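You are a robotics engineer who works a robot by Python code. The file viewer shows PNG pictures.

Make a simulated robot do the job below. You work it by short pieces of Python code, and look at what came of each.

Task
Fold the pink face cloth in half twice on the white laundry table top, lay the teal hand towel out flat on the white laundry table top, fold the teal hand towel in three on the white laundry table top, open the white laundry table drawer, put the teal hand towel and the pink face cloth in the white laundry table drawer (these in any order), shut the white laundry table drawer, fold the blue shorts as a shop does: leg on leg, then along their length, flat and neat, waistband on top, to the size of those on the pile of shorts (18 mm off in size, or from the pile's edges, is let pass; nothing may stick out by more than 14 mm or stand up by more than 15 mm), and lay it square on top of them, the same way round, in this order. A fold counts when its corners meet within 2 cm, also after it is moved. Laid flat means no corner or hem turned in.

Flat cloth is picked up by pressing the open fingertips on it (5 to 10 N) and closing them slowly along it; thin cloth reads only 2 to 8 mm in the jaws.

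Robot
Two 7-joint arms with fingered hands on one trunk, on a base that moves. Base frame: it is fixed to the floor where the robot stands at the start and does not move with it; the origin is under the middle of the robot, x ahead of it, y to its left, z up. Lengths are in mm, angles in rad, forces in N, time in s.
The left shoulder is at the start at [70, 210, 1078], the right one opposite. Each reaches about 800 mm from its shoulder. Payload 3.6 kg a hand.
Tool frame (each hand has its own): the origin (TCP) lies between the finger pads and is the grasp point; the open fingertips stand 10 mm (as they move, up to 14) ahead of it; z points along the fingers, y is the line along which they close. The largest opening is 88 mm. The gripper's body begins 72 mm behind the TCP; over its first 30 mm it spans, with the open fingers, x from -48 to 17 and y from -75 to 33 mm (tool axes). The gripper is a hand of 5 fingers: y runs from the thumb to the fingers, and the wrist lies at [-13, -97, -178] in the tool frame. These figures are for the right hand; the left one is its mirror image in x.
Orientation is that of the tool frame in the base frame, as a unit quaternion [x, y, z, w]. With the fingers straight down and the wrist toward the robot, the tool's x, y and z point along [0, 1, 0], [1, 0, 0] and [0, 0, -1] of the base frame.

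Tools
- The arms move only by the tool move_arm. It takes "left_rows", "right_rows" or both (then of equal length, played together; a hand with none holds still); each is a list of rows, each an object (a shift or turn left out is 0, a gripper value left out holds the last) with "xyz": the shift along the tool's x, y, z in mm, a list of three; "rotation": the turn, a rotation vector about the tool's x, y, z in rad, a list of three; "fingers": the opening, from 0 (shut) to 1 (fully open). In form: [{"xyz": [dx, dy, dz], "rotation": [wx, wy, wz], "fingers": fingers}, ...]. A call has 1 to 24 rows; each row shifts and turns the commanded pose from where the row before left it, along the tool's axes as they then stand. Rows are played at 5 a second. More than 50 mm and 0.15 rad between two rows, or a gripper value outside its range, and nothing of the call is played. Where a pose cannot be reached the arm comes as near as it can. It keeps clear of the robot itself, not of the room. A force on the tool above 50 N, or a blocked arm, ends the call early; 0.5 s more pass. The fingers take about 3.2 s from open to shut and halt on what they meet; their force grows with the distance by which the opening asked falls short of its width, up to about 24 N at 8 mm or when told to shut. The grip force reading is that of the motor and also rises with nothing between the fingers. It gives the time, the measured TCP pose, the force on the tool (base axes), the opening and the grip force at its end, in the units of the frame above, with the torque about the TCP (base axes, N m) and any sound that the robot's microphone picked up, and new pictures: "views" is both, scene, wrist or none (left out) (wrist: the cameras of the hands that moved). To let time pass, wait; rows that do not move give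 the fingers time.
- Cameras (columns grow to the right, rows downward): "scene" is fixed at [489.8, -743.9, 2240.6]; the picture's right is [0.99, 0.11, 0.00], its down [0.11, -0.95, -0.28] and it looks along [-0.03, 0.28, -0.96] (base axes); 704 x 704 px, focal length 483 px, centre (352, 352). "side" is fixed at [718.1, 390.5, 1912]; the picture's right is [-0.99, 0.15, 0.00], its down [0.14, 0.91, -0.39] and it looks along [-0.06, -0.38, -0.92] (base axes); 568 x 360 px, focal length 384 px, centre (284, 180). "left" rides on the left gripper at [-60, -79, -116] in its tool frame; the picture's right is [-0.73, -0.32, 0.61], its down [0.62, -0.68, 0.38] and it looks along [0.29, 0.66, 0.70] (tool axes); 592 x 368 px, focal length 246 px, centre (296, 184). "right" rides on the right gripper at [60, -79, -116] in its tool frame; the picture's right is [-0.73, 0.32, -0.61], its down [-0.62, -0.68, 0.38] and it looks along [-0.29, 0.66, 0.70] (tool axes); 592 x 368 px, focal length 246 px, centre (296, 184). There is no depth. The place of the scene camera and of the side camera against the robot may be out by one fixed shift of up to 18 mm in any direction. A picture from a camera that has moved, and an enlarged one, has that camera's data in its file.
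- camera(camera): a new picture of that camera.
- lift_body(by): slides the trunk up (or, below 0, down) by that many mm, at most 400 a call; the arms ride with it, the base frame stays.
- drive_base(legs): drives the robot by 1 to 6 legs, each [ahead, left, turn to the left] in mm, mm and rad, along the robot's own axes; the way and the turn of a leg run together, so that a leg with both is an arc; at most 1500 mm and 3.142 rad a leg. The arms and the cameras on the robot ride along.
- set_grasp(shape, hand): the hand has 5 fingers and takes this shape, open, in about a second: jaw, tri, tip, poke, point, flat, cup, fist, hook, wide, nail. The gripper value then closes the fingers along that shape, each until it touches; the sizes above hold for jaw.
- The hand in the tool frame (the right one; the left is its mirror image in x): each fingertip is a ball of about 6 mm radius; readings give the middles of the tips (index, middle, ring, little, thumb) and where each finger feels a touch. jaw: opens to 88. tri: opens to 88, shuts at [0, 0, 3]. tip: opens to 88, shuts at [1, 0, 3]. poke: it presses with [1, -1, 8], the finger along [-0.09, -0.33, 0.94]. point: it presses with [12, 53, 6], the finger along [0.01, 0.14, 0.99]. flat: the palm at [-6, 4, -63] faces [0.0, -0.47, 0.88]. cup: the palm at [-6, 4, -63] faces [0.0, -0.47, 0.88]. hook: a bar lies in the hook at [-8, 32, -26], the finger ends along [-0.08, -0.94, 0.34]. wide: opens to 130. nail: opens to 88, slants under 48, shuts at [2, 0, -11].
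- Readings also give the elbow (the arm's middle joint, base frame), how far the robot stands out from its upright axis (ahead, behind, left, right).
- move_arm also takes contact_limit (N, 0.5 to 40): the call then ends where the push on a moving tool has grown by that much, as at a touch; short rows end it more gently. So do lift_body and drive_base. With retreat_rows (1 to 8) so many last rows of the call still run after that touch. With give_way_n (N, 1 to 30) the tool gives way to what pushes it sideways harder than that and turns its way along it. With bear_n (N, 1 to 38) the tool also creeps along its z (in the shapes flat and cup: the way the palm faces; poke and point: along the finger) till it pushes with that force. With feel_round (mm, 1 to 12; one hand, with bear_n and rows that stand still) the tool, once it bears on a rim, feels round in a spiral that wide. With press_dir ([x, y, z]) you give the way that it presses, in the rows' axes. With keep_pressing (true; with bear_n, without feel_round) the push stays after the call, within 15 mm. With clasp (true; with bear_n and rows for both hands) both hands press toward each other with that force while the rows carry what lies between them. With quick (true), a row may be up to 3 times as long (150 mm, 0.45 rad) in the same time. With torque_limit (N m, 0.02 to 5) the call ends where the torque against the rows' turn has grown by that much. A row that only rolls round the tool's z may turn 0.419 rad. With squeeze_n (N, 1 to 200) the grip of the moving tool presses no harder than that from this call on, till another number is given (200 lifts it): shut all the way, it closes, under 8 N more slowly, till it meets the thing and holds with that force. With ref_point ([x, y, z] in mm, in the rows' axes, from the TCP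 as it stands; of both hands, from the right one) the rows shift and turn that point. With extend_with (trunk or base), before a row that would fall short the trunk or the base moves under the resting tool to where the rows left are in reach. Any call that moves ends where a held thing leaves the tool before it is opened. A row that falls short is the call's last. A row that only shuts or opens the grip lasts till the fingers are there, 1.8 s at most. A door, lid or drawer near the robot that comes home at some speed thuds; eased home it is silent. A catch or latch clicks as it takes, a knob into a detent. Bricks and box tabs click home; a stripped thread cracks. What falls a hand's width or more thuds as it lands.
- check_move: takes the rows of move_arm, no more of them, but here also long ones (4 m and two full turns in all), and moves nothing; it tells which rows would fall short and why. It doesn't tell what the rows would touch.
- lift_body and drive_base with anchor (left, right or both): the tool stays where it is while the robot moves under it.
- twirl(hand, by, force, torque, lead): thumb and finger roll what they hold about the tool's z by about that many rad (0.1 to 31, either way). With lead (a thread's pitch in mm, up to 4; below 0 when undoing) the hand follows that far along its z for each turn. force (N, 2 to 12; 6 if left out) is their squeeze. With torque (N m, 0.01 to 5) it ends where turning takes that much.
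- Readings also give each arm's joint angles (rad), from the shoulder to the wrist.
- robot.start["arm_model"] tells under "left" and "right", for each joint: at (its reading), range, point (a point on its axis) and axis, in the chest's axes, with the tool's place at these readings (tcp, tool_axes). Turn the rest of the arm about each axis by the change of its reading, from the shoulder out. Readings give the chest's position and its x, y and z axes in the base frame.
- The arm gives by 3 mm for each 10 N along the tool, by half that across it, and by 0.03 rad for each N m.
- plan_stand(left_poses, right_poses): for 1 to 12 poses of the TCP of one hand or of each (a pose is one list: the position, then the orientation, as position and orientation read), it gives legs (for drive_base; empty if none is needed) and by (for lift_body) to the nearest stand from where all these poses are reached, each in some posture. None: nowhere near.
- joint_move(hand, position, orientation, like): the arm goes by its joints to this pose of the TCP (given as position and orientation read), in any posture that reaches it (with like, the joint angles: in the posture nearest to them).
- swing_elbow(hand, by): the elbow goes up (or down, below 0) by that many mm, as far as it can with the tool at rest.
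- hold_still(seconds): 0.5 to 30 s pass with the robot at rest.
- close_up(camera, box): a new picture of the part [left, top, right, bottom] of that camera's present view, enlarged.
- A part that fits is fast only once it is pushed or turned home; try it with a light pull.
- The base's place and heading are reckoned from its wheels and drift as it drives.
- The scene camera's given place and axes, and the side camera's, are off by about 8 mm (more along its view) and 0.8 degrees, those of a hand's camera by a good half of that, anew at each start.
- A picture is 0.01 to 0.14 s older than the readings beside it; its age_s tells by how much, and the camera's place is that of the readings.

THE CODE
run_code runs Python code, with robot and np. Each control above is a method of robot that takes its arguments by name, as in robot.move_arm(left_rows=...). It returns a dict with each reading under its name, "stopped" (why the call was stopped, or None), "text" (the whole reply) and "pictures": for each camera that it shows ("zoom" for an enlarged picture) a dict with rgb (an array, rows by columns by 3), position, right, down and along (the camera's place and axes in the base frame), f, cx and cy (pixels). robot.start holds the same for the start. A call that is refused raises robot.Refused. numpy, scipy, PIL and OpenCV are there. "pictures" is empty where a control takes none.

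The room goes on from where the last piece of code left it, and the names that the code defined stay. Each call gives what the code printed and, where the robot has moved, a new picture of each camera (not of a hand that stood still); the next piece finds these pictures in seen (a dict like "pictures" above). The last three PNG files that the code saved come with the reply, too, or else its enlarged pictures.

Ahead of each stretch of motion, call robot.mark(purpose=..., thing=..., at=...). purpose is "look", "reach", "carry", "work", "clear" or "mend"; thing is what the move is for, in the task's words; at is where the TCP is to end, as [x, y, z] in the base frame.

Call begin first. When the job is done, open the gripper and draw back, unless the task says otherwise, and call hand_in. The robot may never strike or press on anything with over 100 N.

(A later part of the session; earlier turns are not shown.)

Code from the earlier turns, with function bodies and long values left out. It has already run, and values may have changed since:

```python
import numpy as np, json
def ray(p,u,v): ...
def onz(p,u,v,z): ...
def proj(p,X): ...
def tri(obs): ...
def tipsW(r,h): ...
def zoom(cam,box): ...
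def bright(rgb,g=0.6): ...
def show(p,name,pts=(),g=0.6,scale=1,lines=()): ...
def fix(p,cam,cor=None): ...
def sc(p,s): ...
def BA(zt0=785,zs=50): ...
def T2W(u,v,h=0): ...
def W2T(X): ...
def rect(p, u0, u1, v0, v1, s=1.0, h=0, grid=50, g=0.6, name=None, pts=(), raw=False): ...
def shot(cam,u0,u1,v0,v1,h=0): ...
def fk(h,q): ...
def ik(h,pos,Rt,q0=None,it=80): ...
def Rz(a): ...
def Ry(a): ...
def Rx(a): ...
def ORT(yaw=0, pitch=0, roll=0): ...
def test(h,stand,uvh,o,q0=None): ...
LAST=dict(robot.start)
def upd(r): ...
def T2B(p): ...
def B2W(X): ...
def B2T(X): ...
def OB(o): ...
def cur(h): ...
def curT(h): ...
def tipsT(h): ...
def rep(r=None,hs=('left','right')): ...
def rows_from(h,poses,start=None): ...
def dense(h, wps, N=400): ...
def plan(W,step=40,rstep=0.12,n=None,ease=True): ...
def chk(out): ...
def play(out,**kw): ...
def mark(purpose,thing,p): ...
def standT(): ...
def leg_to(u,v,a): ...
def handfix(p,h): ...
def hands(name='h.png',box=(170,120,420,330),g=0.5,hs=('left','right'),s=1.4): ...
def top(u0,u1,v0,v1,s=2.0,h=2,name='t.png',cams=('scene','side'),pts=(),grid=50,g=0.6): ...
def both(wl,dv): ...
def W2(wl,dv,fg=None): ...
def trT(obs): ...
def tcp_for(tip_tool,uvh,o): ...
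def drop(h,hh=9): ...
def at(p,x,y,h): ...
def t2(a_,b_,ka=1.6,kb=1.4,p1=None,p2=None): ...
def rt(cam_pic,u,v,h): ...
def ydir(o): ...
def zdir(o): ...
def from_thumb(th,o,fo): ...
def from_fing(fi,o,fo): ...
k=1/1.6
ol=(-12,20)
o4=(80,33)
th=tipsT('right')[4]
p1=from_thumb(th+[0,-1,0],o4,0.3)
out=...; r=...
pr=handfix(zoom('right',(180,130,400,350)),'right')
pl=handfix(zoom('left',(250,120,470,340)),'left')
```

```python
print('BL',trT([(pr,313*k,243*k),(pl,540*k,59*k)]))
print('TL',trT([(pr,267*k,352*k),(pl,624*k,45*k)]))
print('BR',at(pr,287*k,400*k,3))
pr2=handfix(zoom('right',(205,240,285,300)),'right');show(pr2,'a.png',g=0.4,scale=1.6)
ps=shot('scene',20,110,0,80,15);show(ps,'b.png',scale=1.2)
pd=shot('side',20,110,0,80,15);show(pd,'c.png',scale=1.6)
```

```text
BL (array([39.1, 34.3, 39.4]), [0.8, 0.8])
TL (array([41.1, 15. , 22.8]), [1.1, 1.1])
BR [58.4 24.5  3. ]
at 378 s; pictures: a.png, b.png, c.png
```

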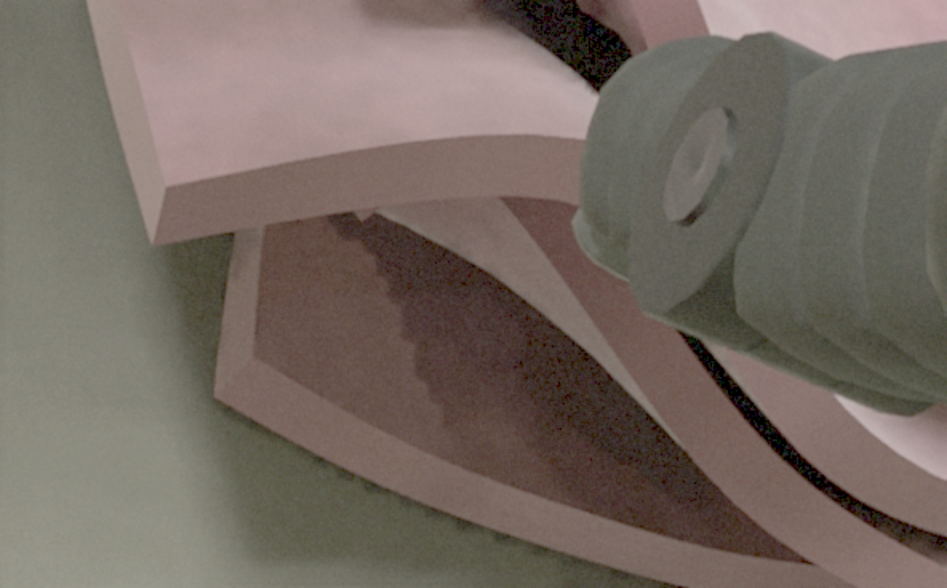

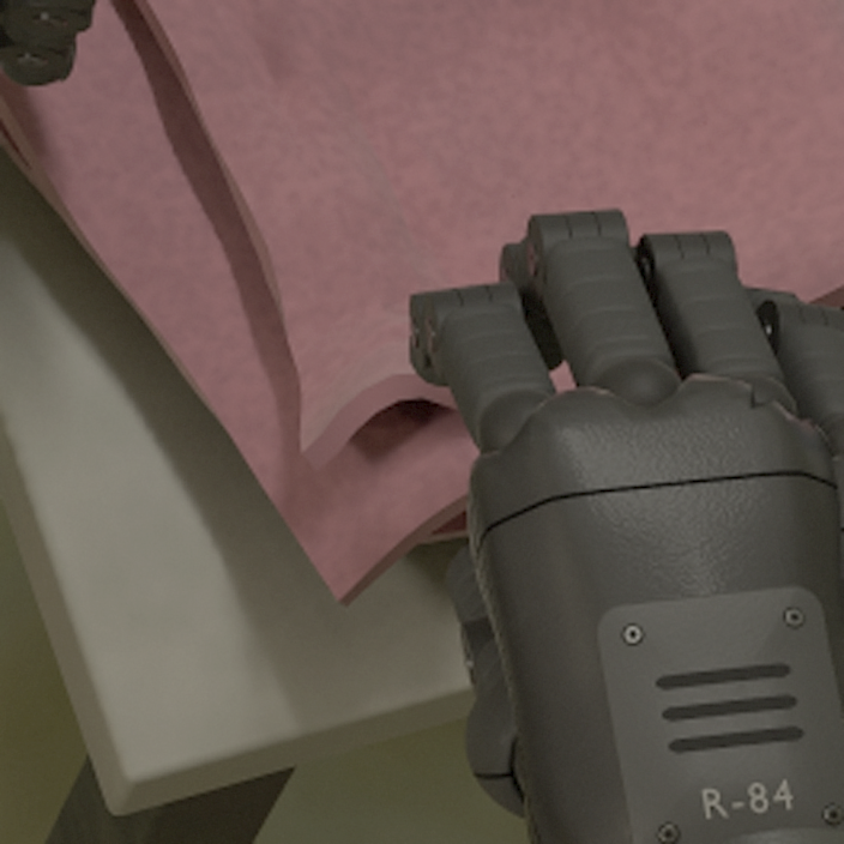

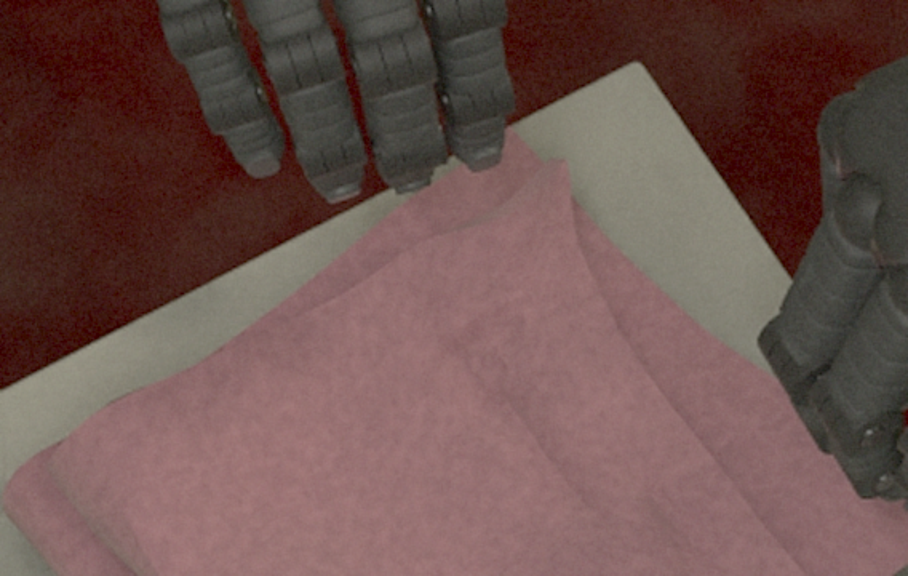

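```python
st=tuple(standT())+(LAST['chest position'][2],) if len(standT())==3 else standT()
print(st)
q0=np.array(LAST['right_joint angles'])
for o in [(80,45),(80,55),(80,65),(70,55),(70,65),(60,65),(50,65),(45,75),(60,75)]:
    print(test('right',st,(50,35,30),o,q0))
print(robot.start['arm_model']['right'] if False else [j['range'] for j in robot.start['arm_model']['right']['joints']] if 'joints' in robot.start['arm_model']['right'] else robot.start['arm_model']['right'].keys())
```

```text
(np.float64(-443.87967276838975), np.float64(184.2443630935813), np.float64(-0.013267291049764207), 1080.8)
r (50, 35, 30) (80, 45) err 0 0.00 margin 0.51 q [ 0.81  0.96 -1.16  1.49 -0.38  0.9   1.35] elbow [-230. -265.  173.]
r (50, 35, 30) (80, 55) err 0 0.00 margin 0.40 q [ 0.72  0.9  -1.1   1.39 -0.21  1.02  1.19] elbow [-233. -254.  152.]
r (50, 35, 30) (80, 65) err 0 0.00 margin 0.26 q [ 0.65  0.83 -1.05  1.28 -0.09  1.16  1.07] elbow [-233. -238.  131.]
r (50, 35, 30) (70, 55) err 0 0.00 margin 0.63 q [ 0.55  0.95 -0.94  1.56 -0.22  0.79  1.16] elbow [-265. -265.  141.]
r (50, 35, 30) (70, 65) err 0 0.00 margin 0.47 q [ 0.47  0.87 -0.87  1.45 -0.1   0.94  1.02] elbow [-267. -248.  118.]
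r (50, 35, 30) (60, 65) err 0 0.00 margin 0.68 q [ 0.3   0.87 -0.72  1.6  -0.06  0.73  0.93] elbow [-299. -251.  105.]
r (50, 35, 30) (50, 65) err 0 0.00 margin 0.78 q [ 0.12  0.82 -0.56  1.73 -0.04  0.54  0.81] elbow [-330. -243.   86.]
r (50, 35, 30) (45, 75) err 0 0.00 margin 0.75 q [ 0.03  0.67 -0.45  1.67  0.03  0.66  0.64] elbow [-347. -209.   54.]
r (50, 35, 30) (60, 75) err 0 0.00 margin 0.50 q [ 0.26  0.77 -0.67  1.48  0.01  0.92  0.83] elbow [-299. -228.   81.]
dict_keys(['at', 'range', 'point', 'axis', 'slides', 'tcp', 'tool_axes'])
at 378 s; pictures: none, as the robot has not moved
```

```python
o5=(78,58)
pa=from_thumb((48,-16,22),o5,0.5);pb=from_thumb((47,4,14),o5,0.5);pc=from_thumb((47,22,13.5),o5,0.5)
print(pa,pb,pc)
out=plan({'right':[(pa+[4,-4,12],(79,48),0.5),(pa,o5,0.5),(pb,o5,0.5),(pc,o5,0.5)],
          'left':[((20,110,48),ol,None),((23,108,36),ol,None),((23,108,24),ol,None),((23,108,16),ol,None)]},step=16,rstep=.1)
r=chk(out)
if 'every row is in reach' in r['text']:
    mark('mend','pink face cloth',pc)
    r=play(out)
    rep(r)
print(tipsT('right'))
top(-20,220,-30,210,s=3,h=10,name='t.png')
pr=handfix(zoom('right',(180,130,400,350)),'right');show(pr,'a.png',g=0.5,scale=1.6)
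pl=handfix(zoom('left',(250,60,470,280)),'left');show(pl,'c.png',g=0.5,scale=1.6)
```

```text
[50.699 -3.301 47.494] [49.699 16.699 39.494] [49.699 34.699 38.994]
10 rows: every row is in reach
left fingertips at the last pose, as now bent (base frame): [[652.0, -210.0, 794.0], [651.0, -193.0, 793.0], [647.0, -181.0, 797.0], [642.0, -169.0, 807.0], [647.0, -202.0, 796.0]]
right fingertips at the last pose, as now bent (base frame): [[694.0, -249.0, 833.0], [708.0, -247.0, 834.0], [722.0, -246.0, 837.0], [736.0, -252.0, 843.0], [703.0, -268.0, 802.0]]
left T [ 22.8 108.3  16.9] o [-12.   19.9   0.2] F [0.0, 1.3, 2.3] w 0.0 g 6.4 q [ 1.69  0.07 -2.17  2.    0.43 -1.39  2.16]
right T [49.9 34.7 39.3] o [78.2 57.7 -0.4] F [0.1, 1.0, -2.3] w 42.6 g 0.1 q [ 0.61  0.9  -0.94  1.47 -0.26  0.98  1.22]
t 380.2 chest z 1076.1
[[48.608 53.225 61.282]
 [62.938 50.876 60.413]
 [75.829 44.765 63.354]
 [87.099 34.51  70.011]
 [47.832 21.623 13.03 ]]
at 380 s; pictures: scene, right, left, side, t.png, a.png, c.png
```

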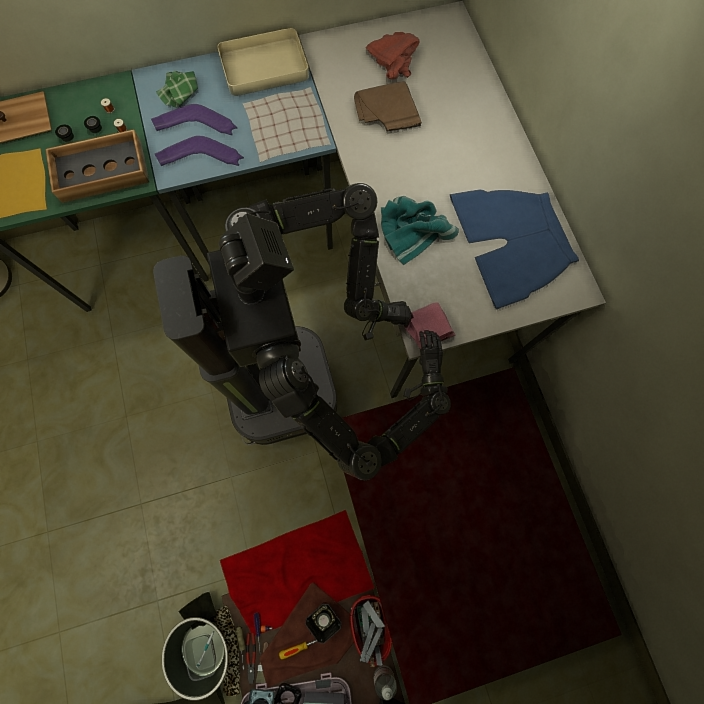

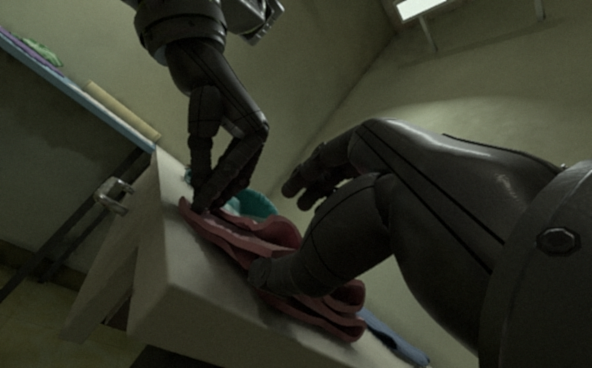

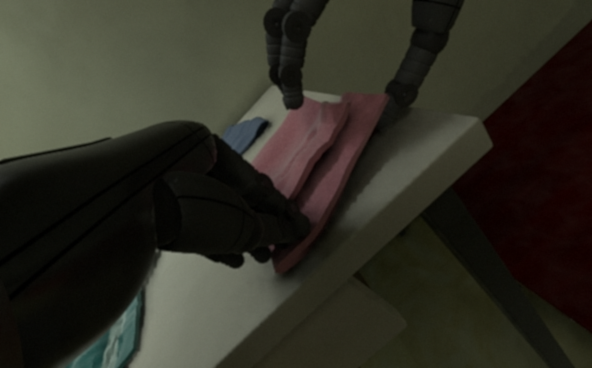

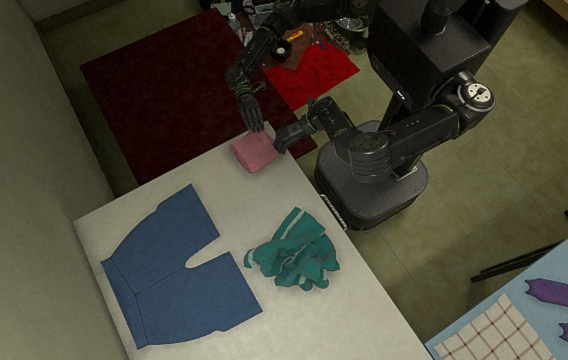

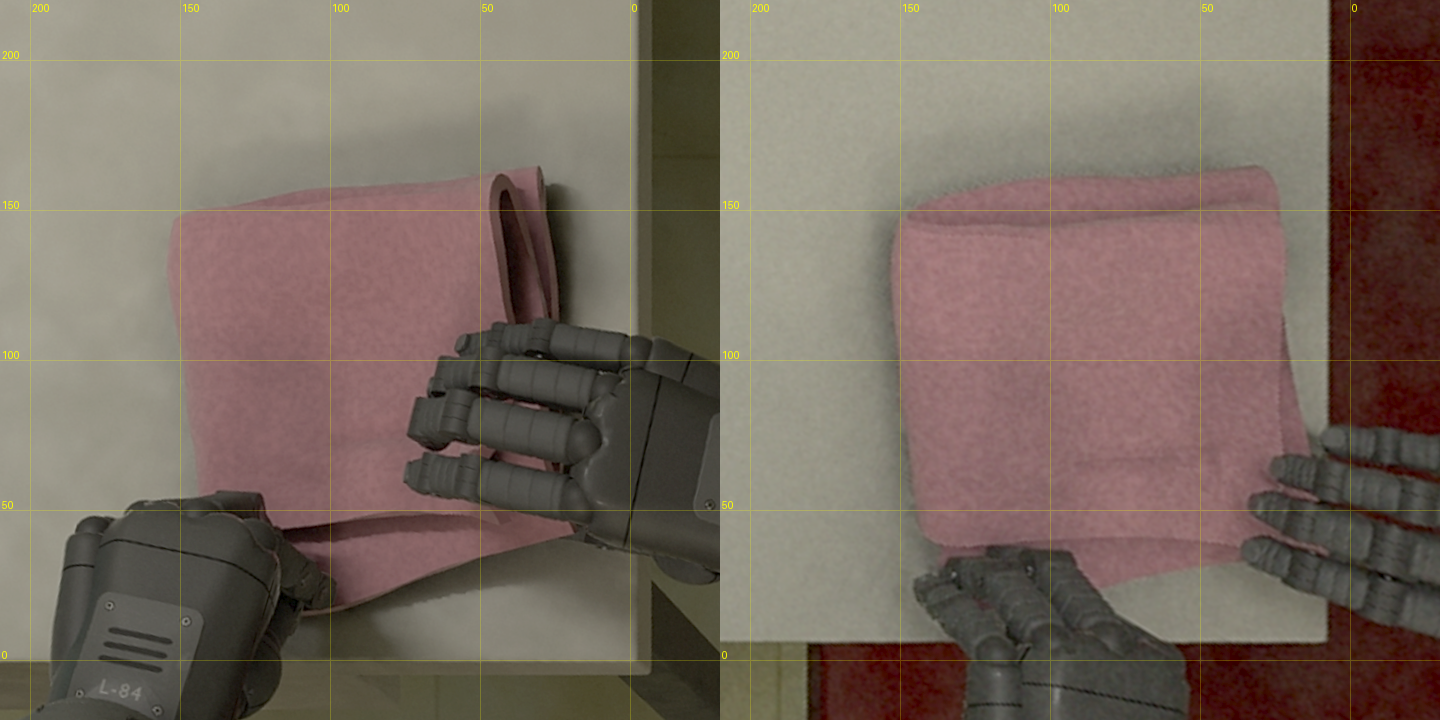

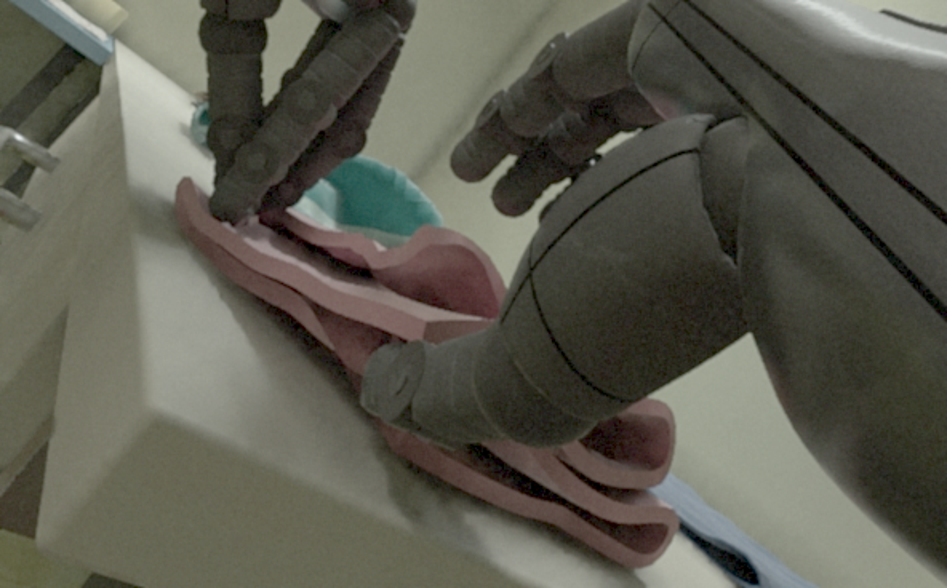

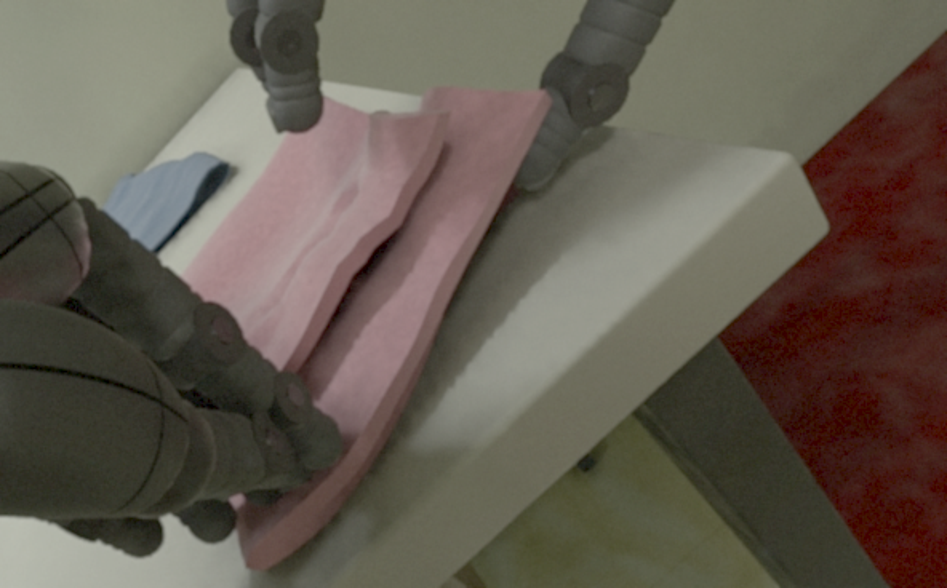

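```python
pa=from_thumb((48,25,21),o5,0.5);pb=from_thumb((48.5,34,26),o5,0.5);pc=from_thumb((49,43,28),o5,0.5)
out=plan({'right':[(pa,o5,0.5),(pb,o5,0.5),(pc,o5,0.5)],
          'left':[((23,108,15.5),ol,None)]*3},n=7)
r=chk(out)
if 'every row is in reach' in r['text']:
    mark('mend','pink face cloth',pc)
    r=play(out)
    rep(r)
print(tipsT('right'))
top(-20,220,-30,210,s=3,h=10,name='t.png')
pr=handfix(zoom('right',(180,130,400,350)),'right');show(pr,'a.png',g=0.5,scale=1.6)
pl=handfix(zoom('left',(250,60,470,280)),'left');show(pl,'c.png',g=0.5,scale=1.6)
```

```text
7 rows: every row is in reach
left fingertips at the last pose, as now bent (base frame): [[651.0, -211.0, 792.0], [650.0, -194.0, 790.0], [643.0, -182.0, 794.0], [639.0, -169.0, 804.0], [651.0, -203.0, 793.0]]
right fingertips at the last pose, as now bent (base frame): [[687.0, -224.0, 856.0], [700.0, -221.0, 856.0], [715.0, -222.0, 858.0], [729.0, -227.0, 865.0], [697.0, -254.0, 808.0]]
left T [ 22.7 108.   16. ] o [-12.   20.    0.2] F [0.6, 0.9, 4.7] w 0.0 g 6.1 q [ 1.69  0.07 -2.17  2.    0.42 -1.39  2.16]
right T [51.  55.4 53.5] o [78.1 58.3 -0.1] F [0.1, 0.8, -1.9] w 42.6 g 0.1 q [ 0.62  0.89 -0.94  1.53 -0.27  0.91  1.25]
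t 382.2 chest z 1076.1
[[49.668 73.681 75.675]
 [64.002 71.37  74.776]
 [76.908 65.256 77.648]
 [88.201 54.954 84.193]
 [48.939 42.585 27.095]]
at 382 s; pictures: scene, right, side, t.png, a.png, c.png
```

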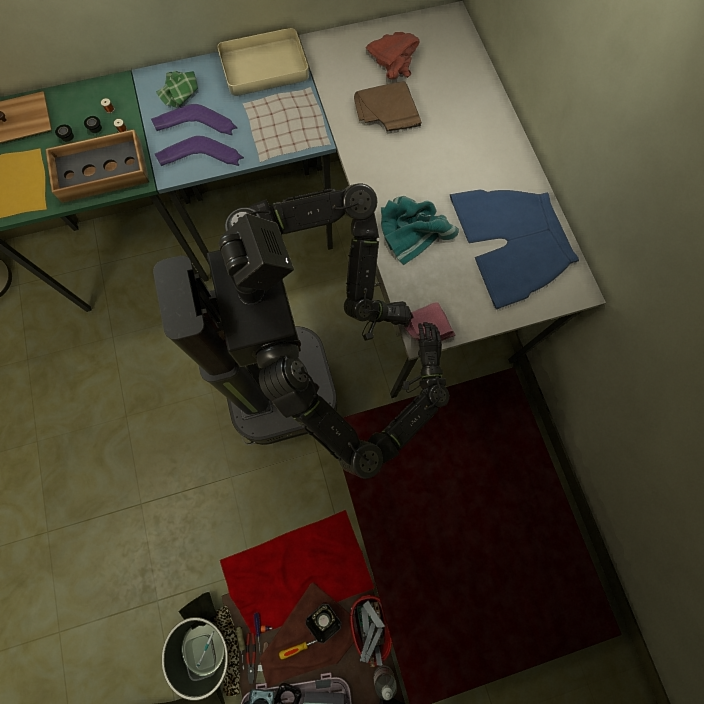

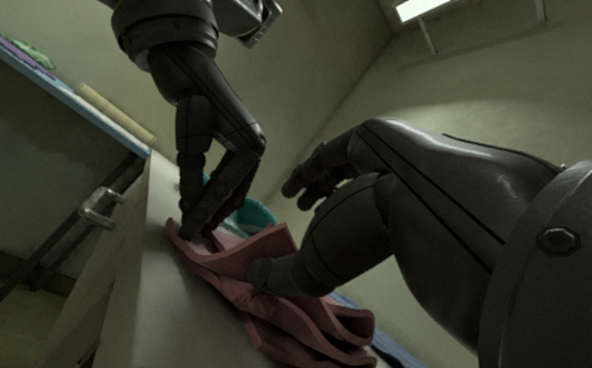

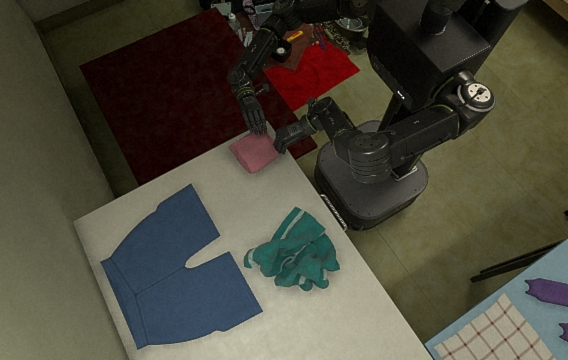

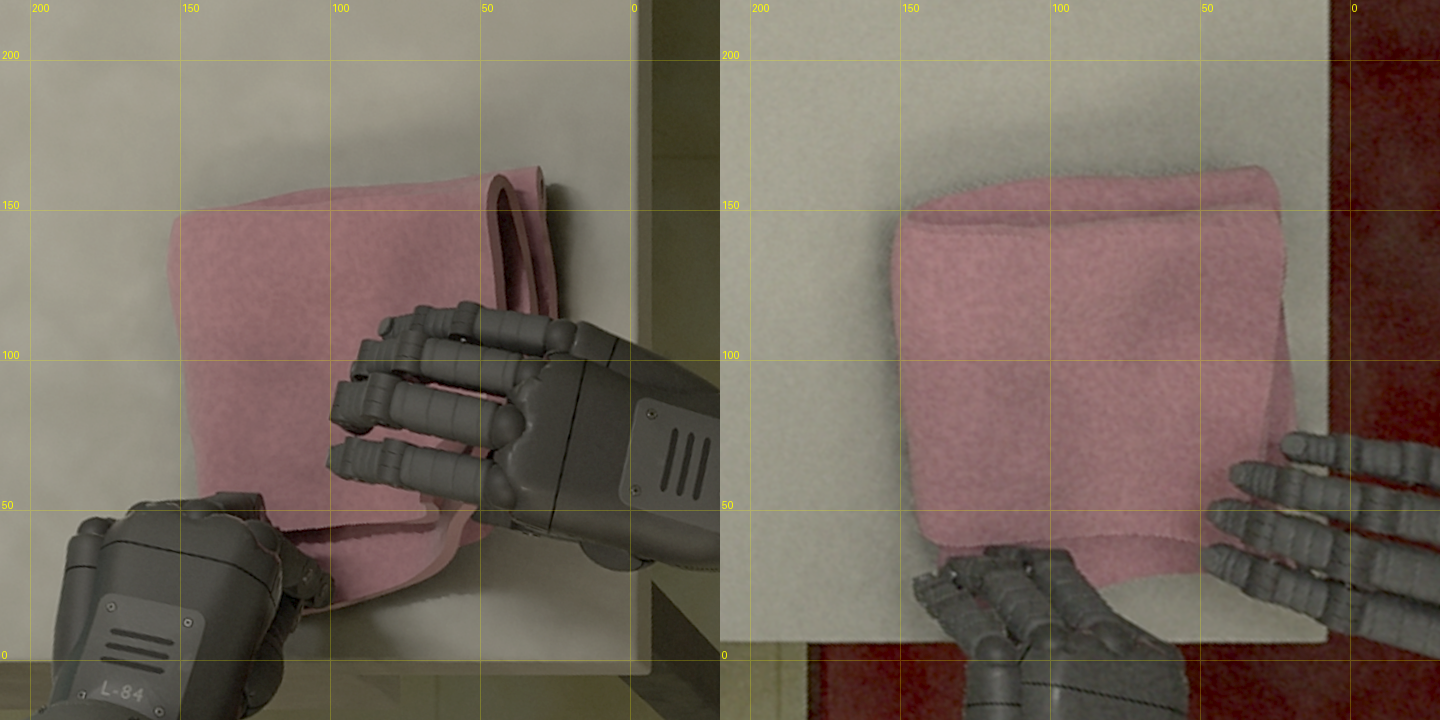

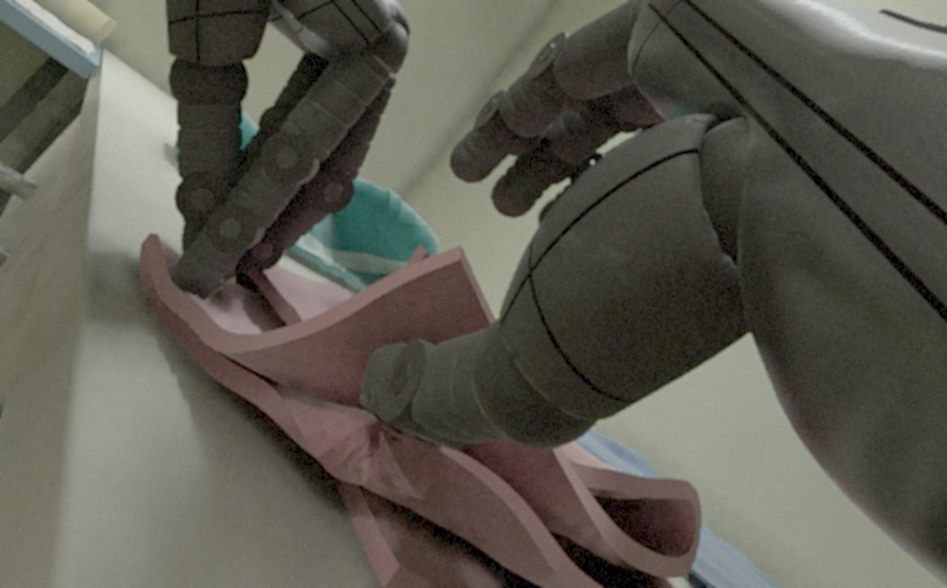

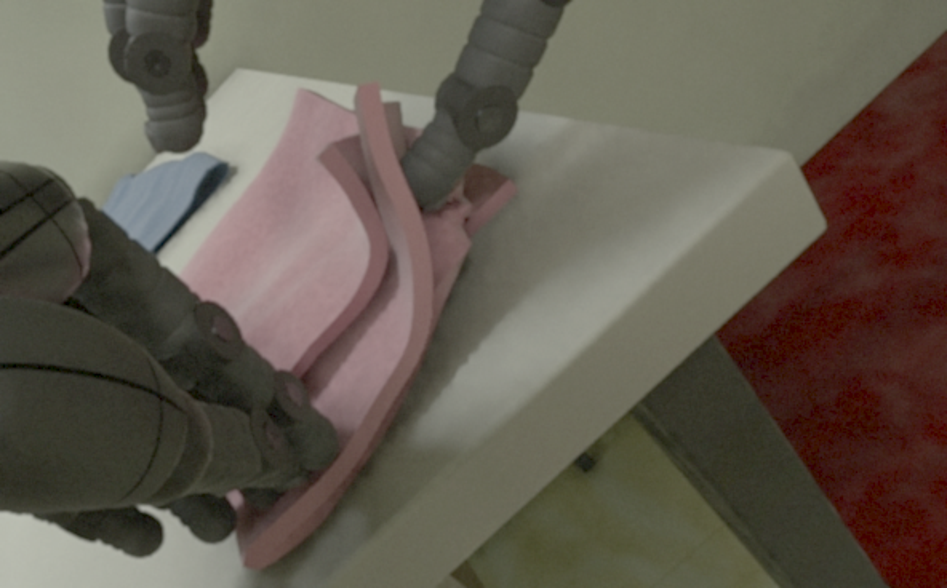

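```python
print('TL',trT([(pr,460*k,252*k),(pl,368*k,87*k)]))
print('BL',trT([(pr,420*k,250*k),(pl,325*k,150*k)]))
print('BR',trT([(pr,392*k,585*k),(pl,513*k,187*k)]))
print('Ctip',trT([(pr,335*k,478*k),(pl,468*k,240*k)]))
pr2=handfix(zoom('right',(215,265,315,345)),'right');show(pr2,'a.png',g=0.4,scale=1.8)
pl2=handfix(zoom('left',(330,85,400,175)),'left');show(pl2,'c.png',g=0.5,scale=1.8)
```

```text
TL (array([41.1, 42.5, 54. ]), [0.6, 0.6])
BL (array([42.4, 57. , 50.4]), [0.1, 0.1])
BR (array([60.8, 26.5,  2. ]), [0.2, 0.2])
Ctip (array([51.2, 45.5,  6.2]), [0.0, 0.0])
at 382 s; pictures: a.png, c.png
```

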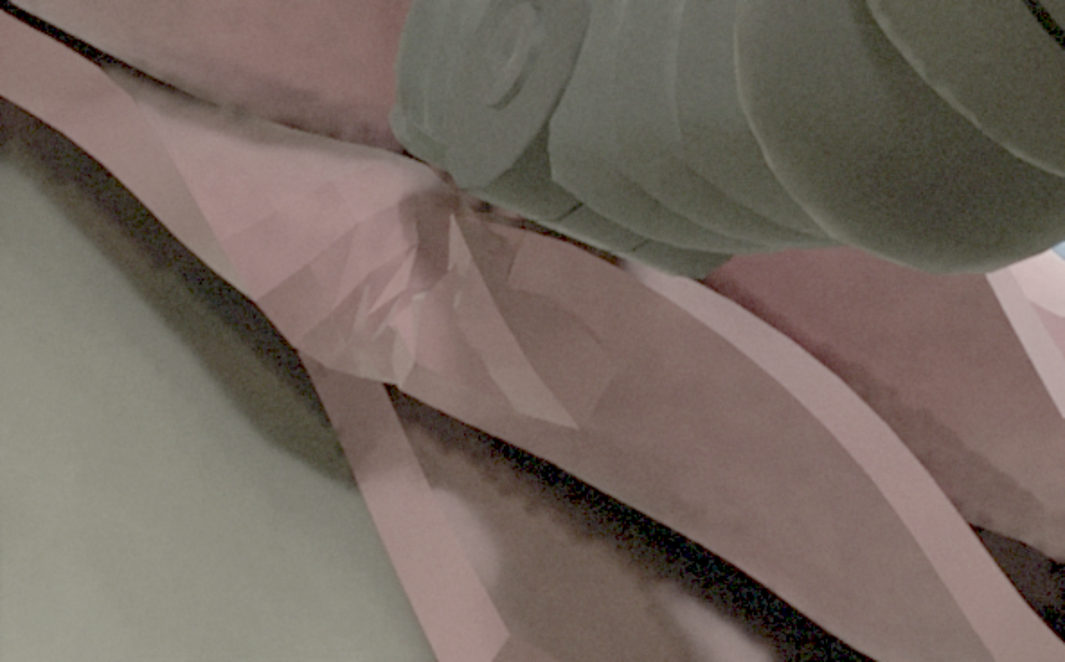

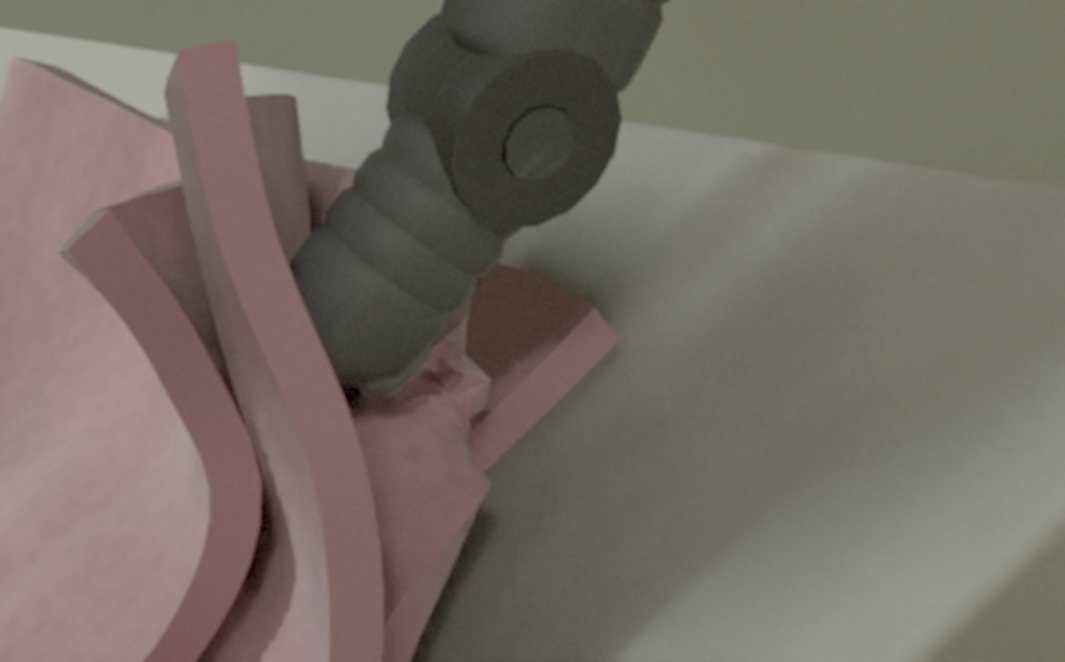

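```python
th=tipsT('right')[4].copy();th=np.array([49,43,28.])
o6=(78,27)
W=[(from_thumb(th,(78,58-31*t),0.5-0.15*t),(78,58-31*t),0.5-0.15*t) for t in (0.25,0.5,0.75,1)]
out=plan({'right':W},n=7)
r=chk(out)
if 'every row is in reach' in r['text']:
    mark('mend','pink face cloth',W[-1][0])
    r=play(out)
    rep(r)
print(tipsT('right'))
print('C',trT([(pr2,578/1.8,428/1.8),(pl2,487/1.8,385/1.8)]))
pr=handfix(zoom('right',(180,130,400,350)),'right');show(pr,'a.png',g=0.5,scale=1.6)
pl=handfix(zoom('left',(250,60,470,280)),'left');show(pl,'c.png',g=0.5,scale=1.6)
```

```text
7 rows: every row is in reach
right fingertips at the last pose, as now bent (base frame): [[684.0, -210.0, 830.0], [698.0, -207.0, 830.0], [712.0, -206.0, 833.0], [725.0, -207.0, 843.0], [699.0, -259.0, 805.0]]
left T [ 22.7 108.   16. ] o [-12.   20.    0.2] F [0.8, 1.0, 4.7] w 0.0 g 5.6 q [ 1.69  0.07 -2.17  2.    0.42 -1.39  2.16]
right T [53.  60.6 40.9] o [77.8 27.   0.2] F [-0.6, 0.2, -0.6] w 30.9 g 0.1 q [ 1.09  0.98 -1.38  1.72 -0.82  0.68  1.9 ]
t 384.2 chest z 1076.1
[[53.024 80.783 47.939]
 [65.587 78.318 47.905]
 [79.902 74.449 50.944]
 [91.266 68.651 60.457]
 [49.068 42.07  28.467]]
C (array([63.1, 37.5,  9.6]), [3.4, 3.4])
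at 384 s; pictures: scene, right, side, a.png, c.png
```

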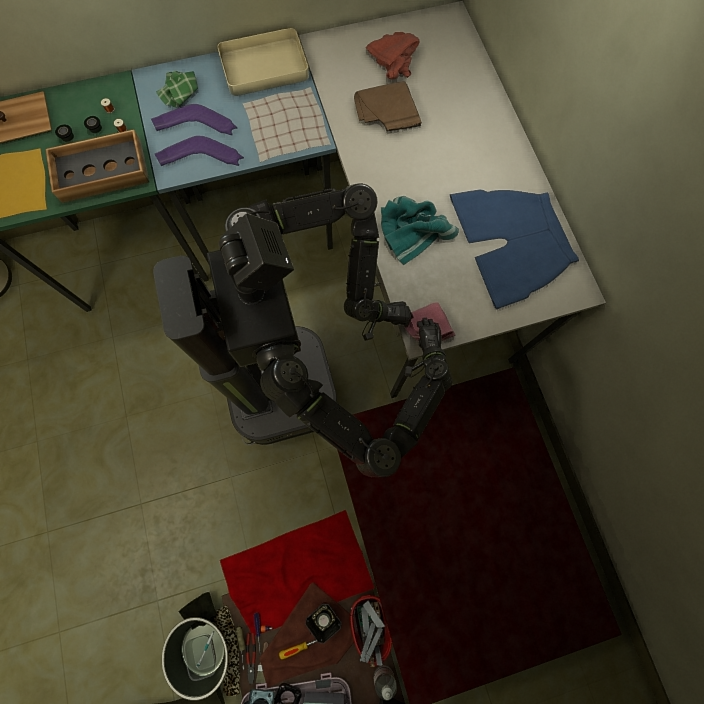

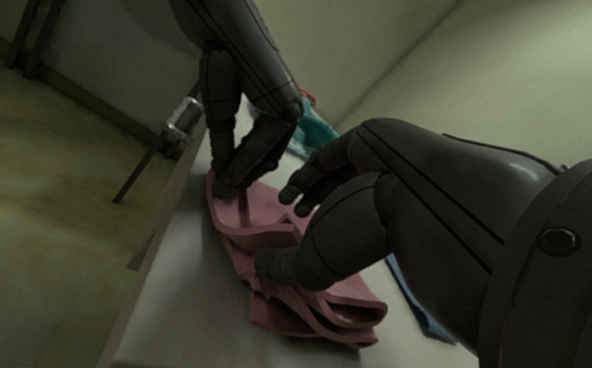

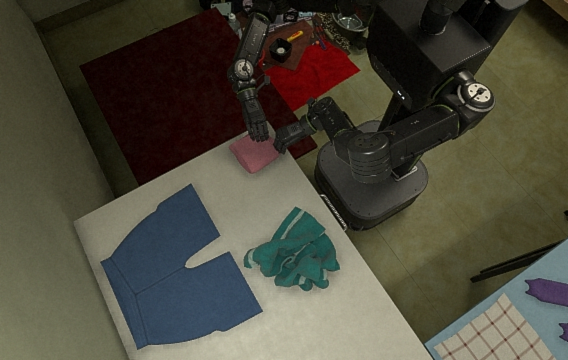

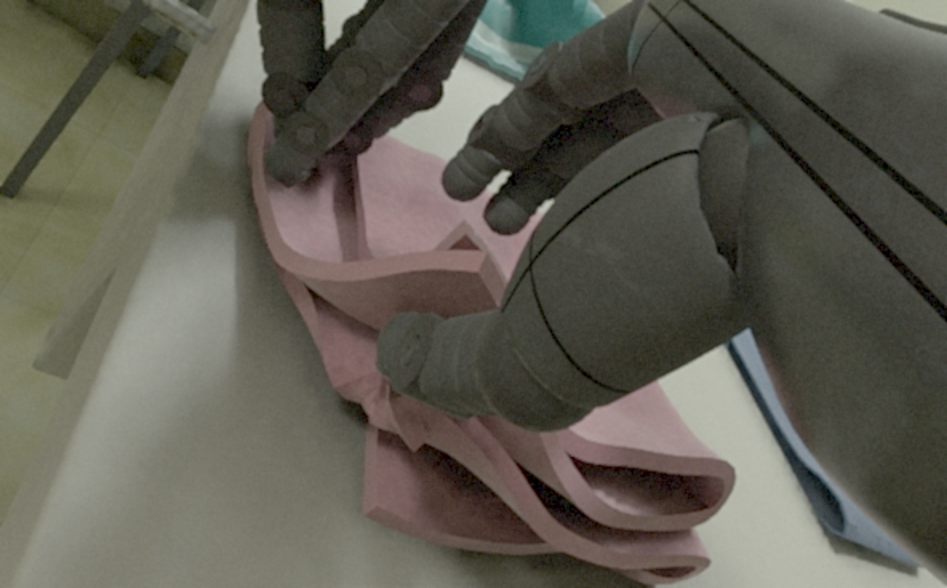

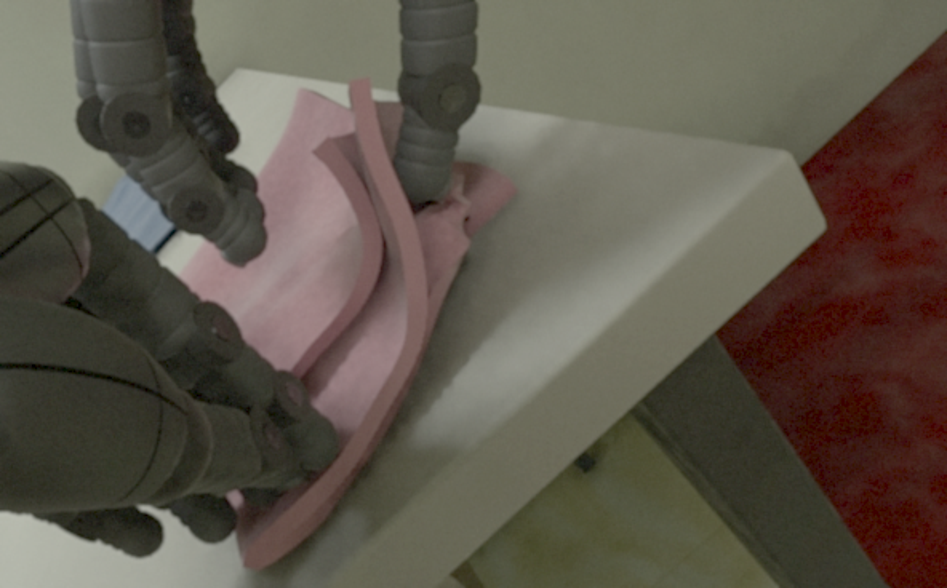

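```python
fs=[0.29,0.23,0.17,0.11,0.05,0.0,0.0,0.0]
rows=[];fp=0.35
for ff in fs:
    d=44*(max(fp,0.07)-max(ff,0.07));fp=ff
    rows.append({'xyz':[0,-d,0],'fingers':ff})
mark('mend','pink face cloth',from_thumb(th,o6,0.07))
r=upd(robot.move_arm(right_rows=rows,squeeze_n=5));rep(r)
print(tipsT('right'))
pr=handfix(zoom('right',(180,130,400,350)),'right');show(pr,'a.png',g=0.5,scale=1.6)
pl=handfix(zoom('left',(250,60,470,280)),'left');show(pl,'c.png',g=0.5,scale=1.6)
```

```text
left T [ 22.7 108.   16. ] o [-12.   20.    0.2] F [1.0, 1.1, 4.7] w 0.0 g 5.6 q [ 1.69  0.07 -2.17  2.    0.42 -1.39  2.16]
right T [50.9 50.6 35.3] o [77.8 27.   0.3] F [-0.2, 0.8, -1.0] w 7.2 g 4.9 q [ 1.07  1.   -1.36  1.71 -0.8   0.69  1.86]
t 386.2 chest z 1076.1
[[47.775 58.722 35.107]
 [61.137 57.083 37.11 ]
 [74.322 48.461 36.284]
 [87.261 43.246 45.549]
 [49.424 43.137 29.296]]
at 386 s; pictures: scene, right, side, a.png, c.png
```

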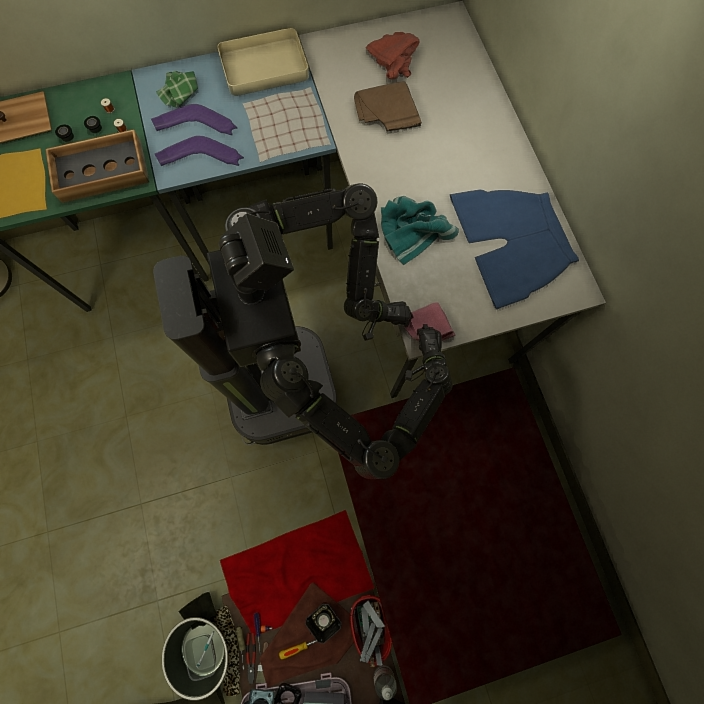

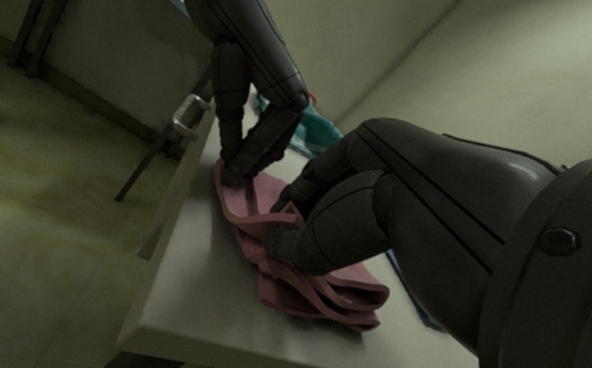

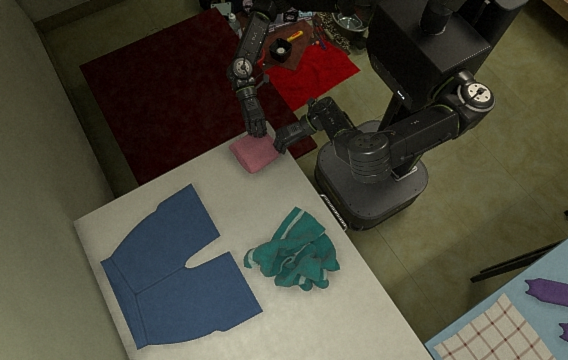

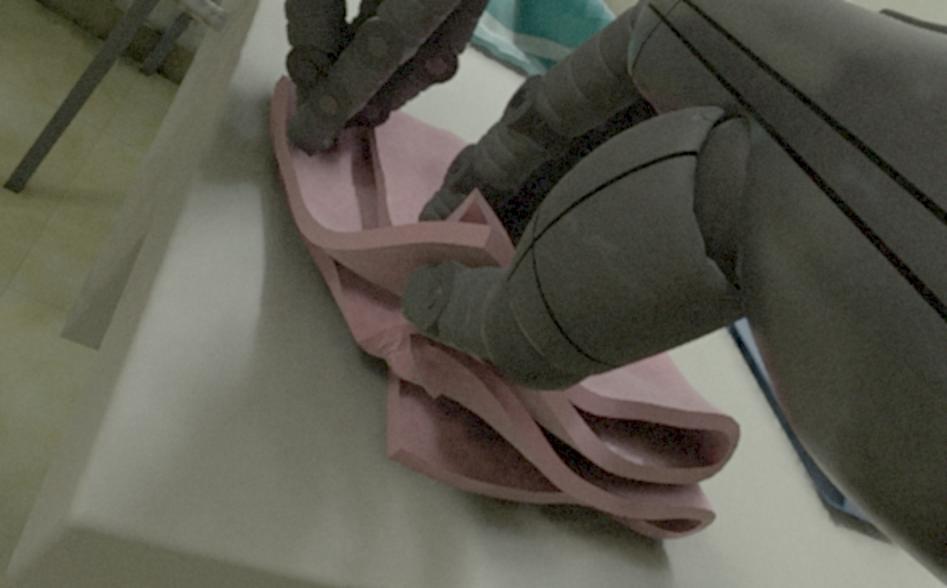

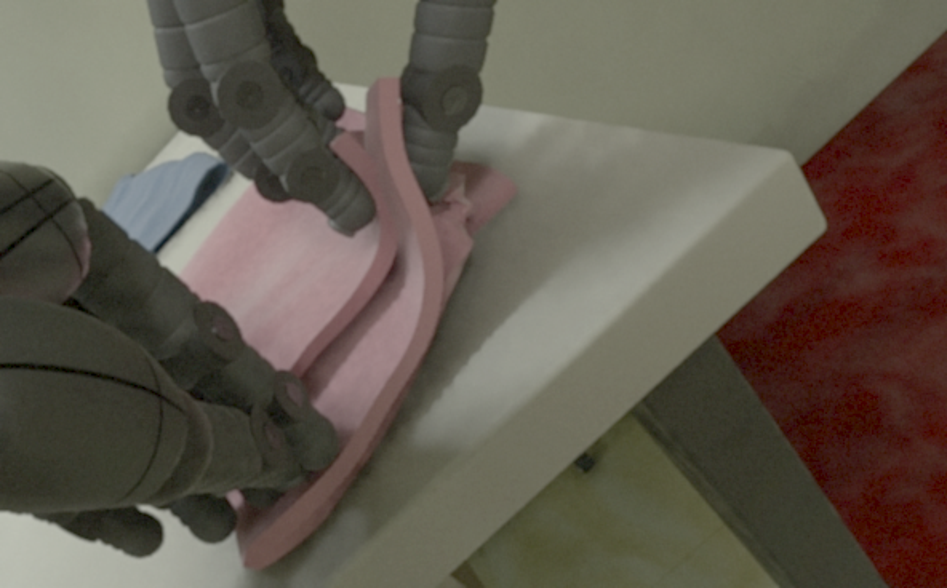

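```python
o5=(80,62)
out=plan({'right':[((54,50,37),(79,44),None),((60,48,38),o5,None)]},n=8)
r=chk(out)
if 'every row is in reach' in r['text']:
    mark('mend','pink face cloth',(60,48,38))
    r=play(out,contact_limit=5);rep(r)
print(tipsT('right'))
top(-20,220,-30,210,s=3,h=10,name='t.png')
pr=handfix(zoom('right',(180,130,400,350)),'right');show(pr,'a.png',g=0.5,scale=1.6)
pl=handfix(zoom('left',(250,60,470,280)),'left');show(pl,'c.png',g=0.5,scale=1.6)
```

```text
8 rows: every row is in reach
right fingertips at the last pose, as now bent (base frame): [[699.0, -240.0, 822.0], [713.0, -236.0, 824.0], [728.0, -237.0, 820.0], [742.0, -243.0, 827.0], [706.0, -247.0, 809.0]]
left T [ 22.7 108.   16.1] o [-12.   20.    0.2] F [0.7, 1.1, 4.8] w 0.0 g 5.8 q [ 1.69  0.07 -2.17  2.    0.42 -1.39  2.16]
right T [59.5 47.4 37.8] o [80.7 61.7 -0.5] F [0.1, 1.6, -1.8] w 7.2 g 5.2 q [ 0.64  0.82 -0.96  1.36 -0.23  1.07  1.19]
t 388.4 chest z 1076.1
[[56.052 55.273 43.024]
 [68.945 51.807 44.193]
 [82.726 45.131 40.403]
 [94.464 34.515 46.263]
 [59.148 44.626 28.534]]
at 388 s; pictures: scene, right, side, t.png, a.png, c.png
```

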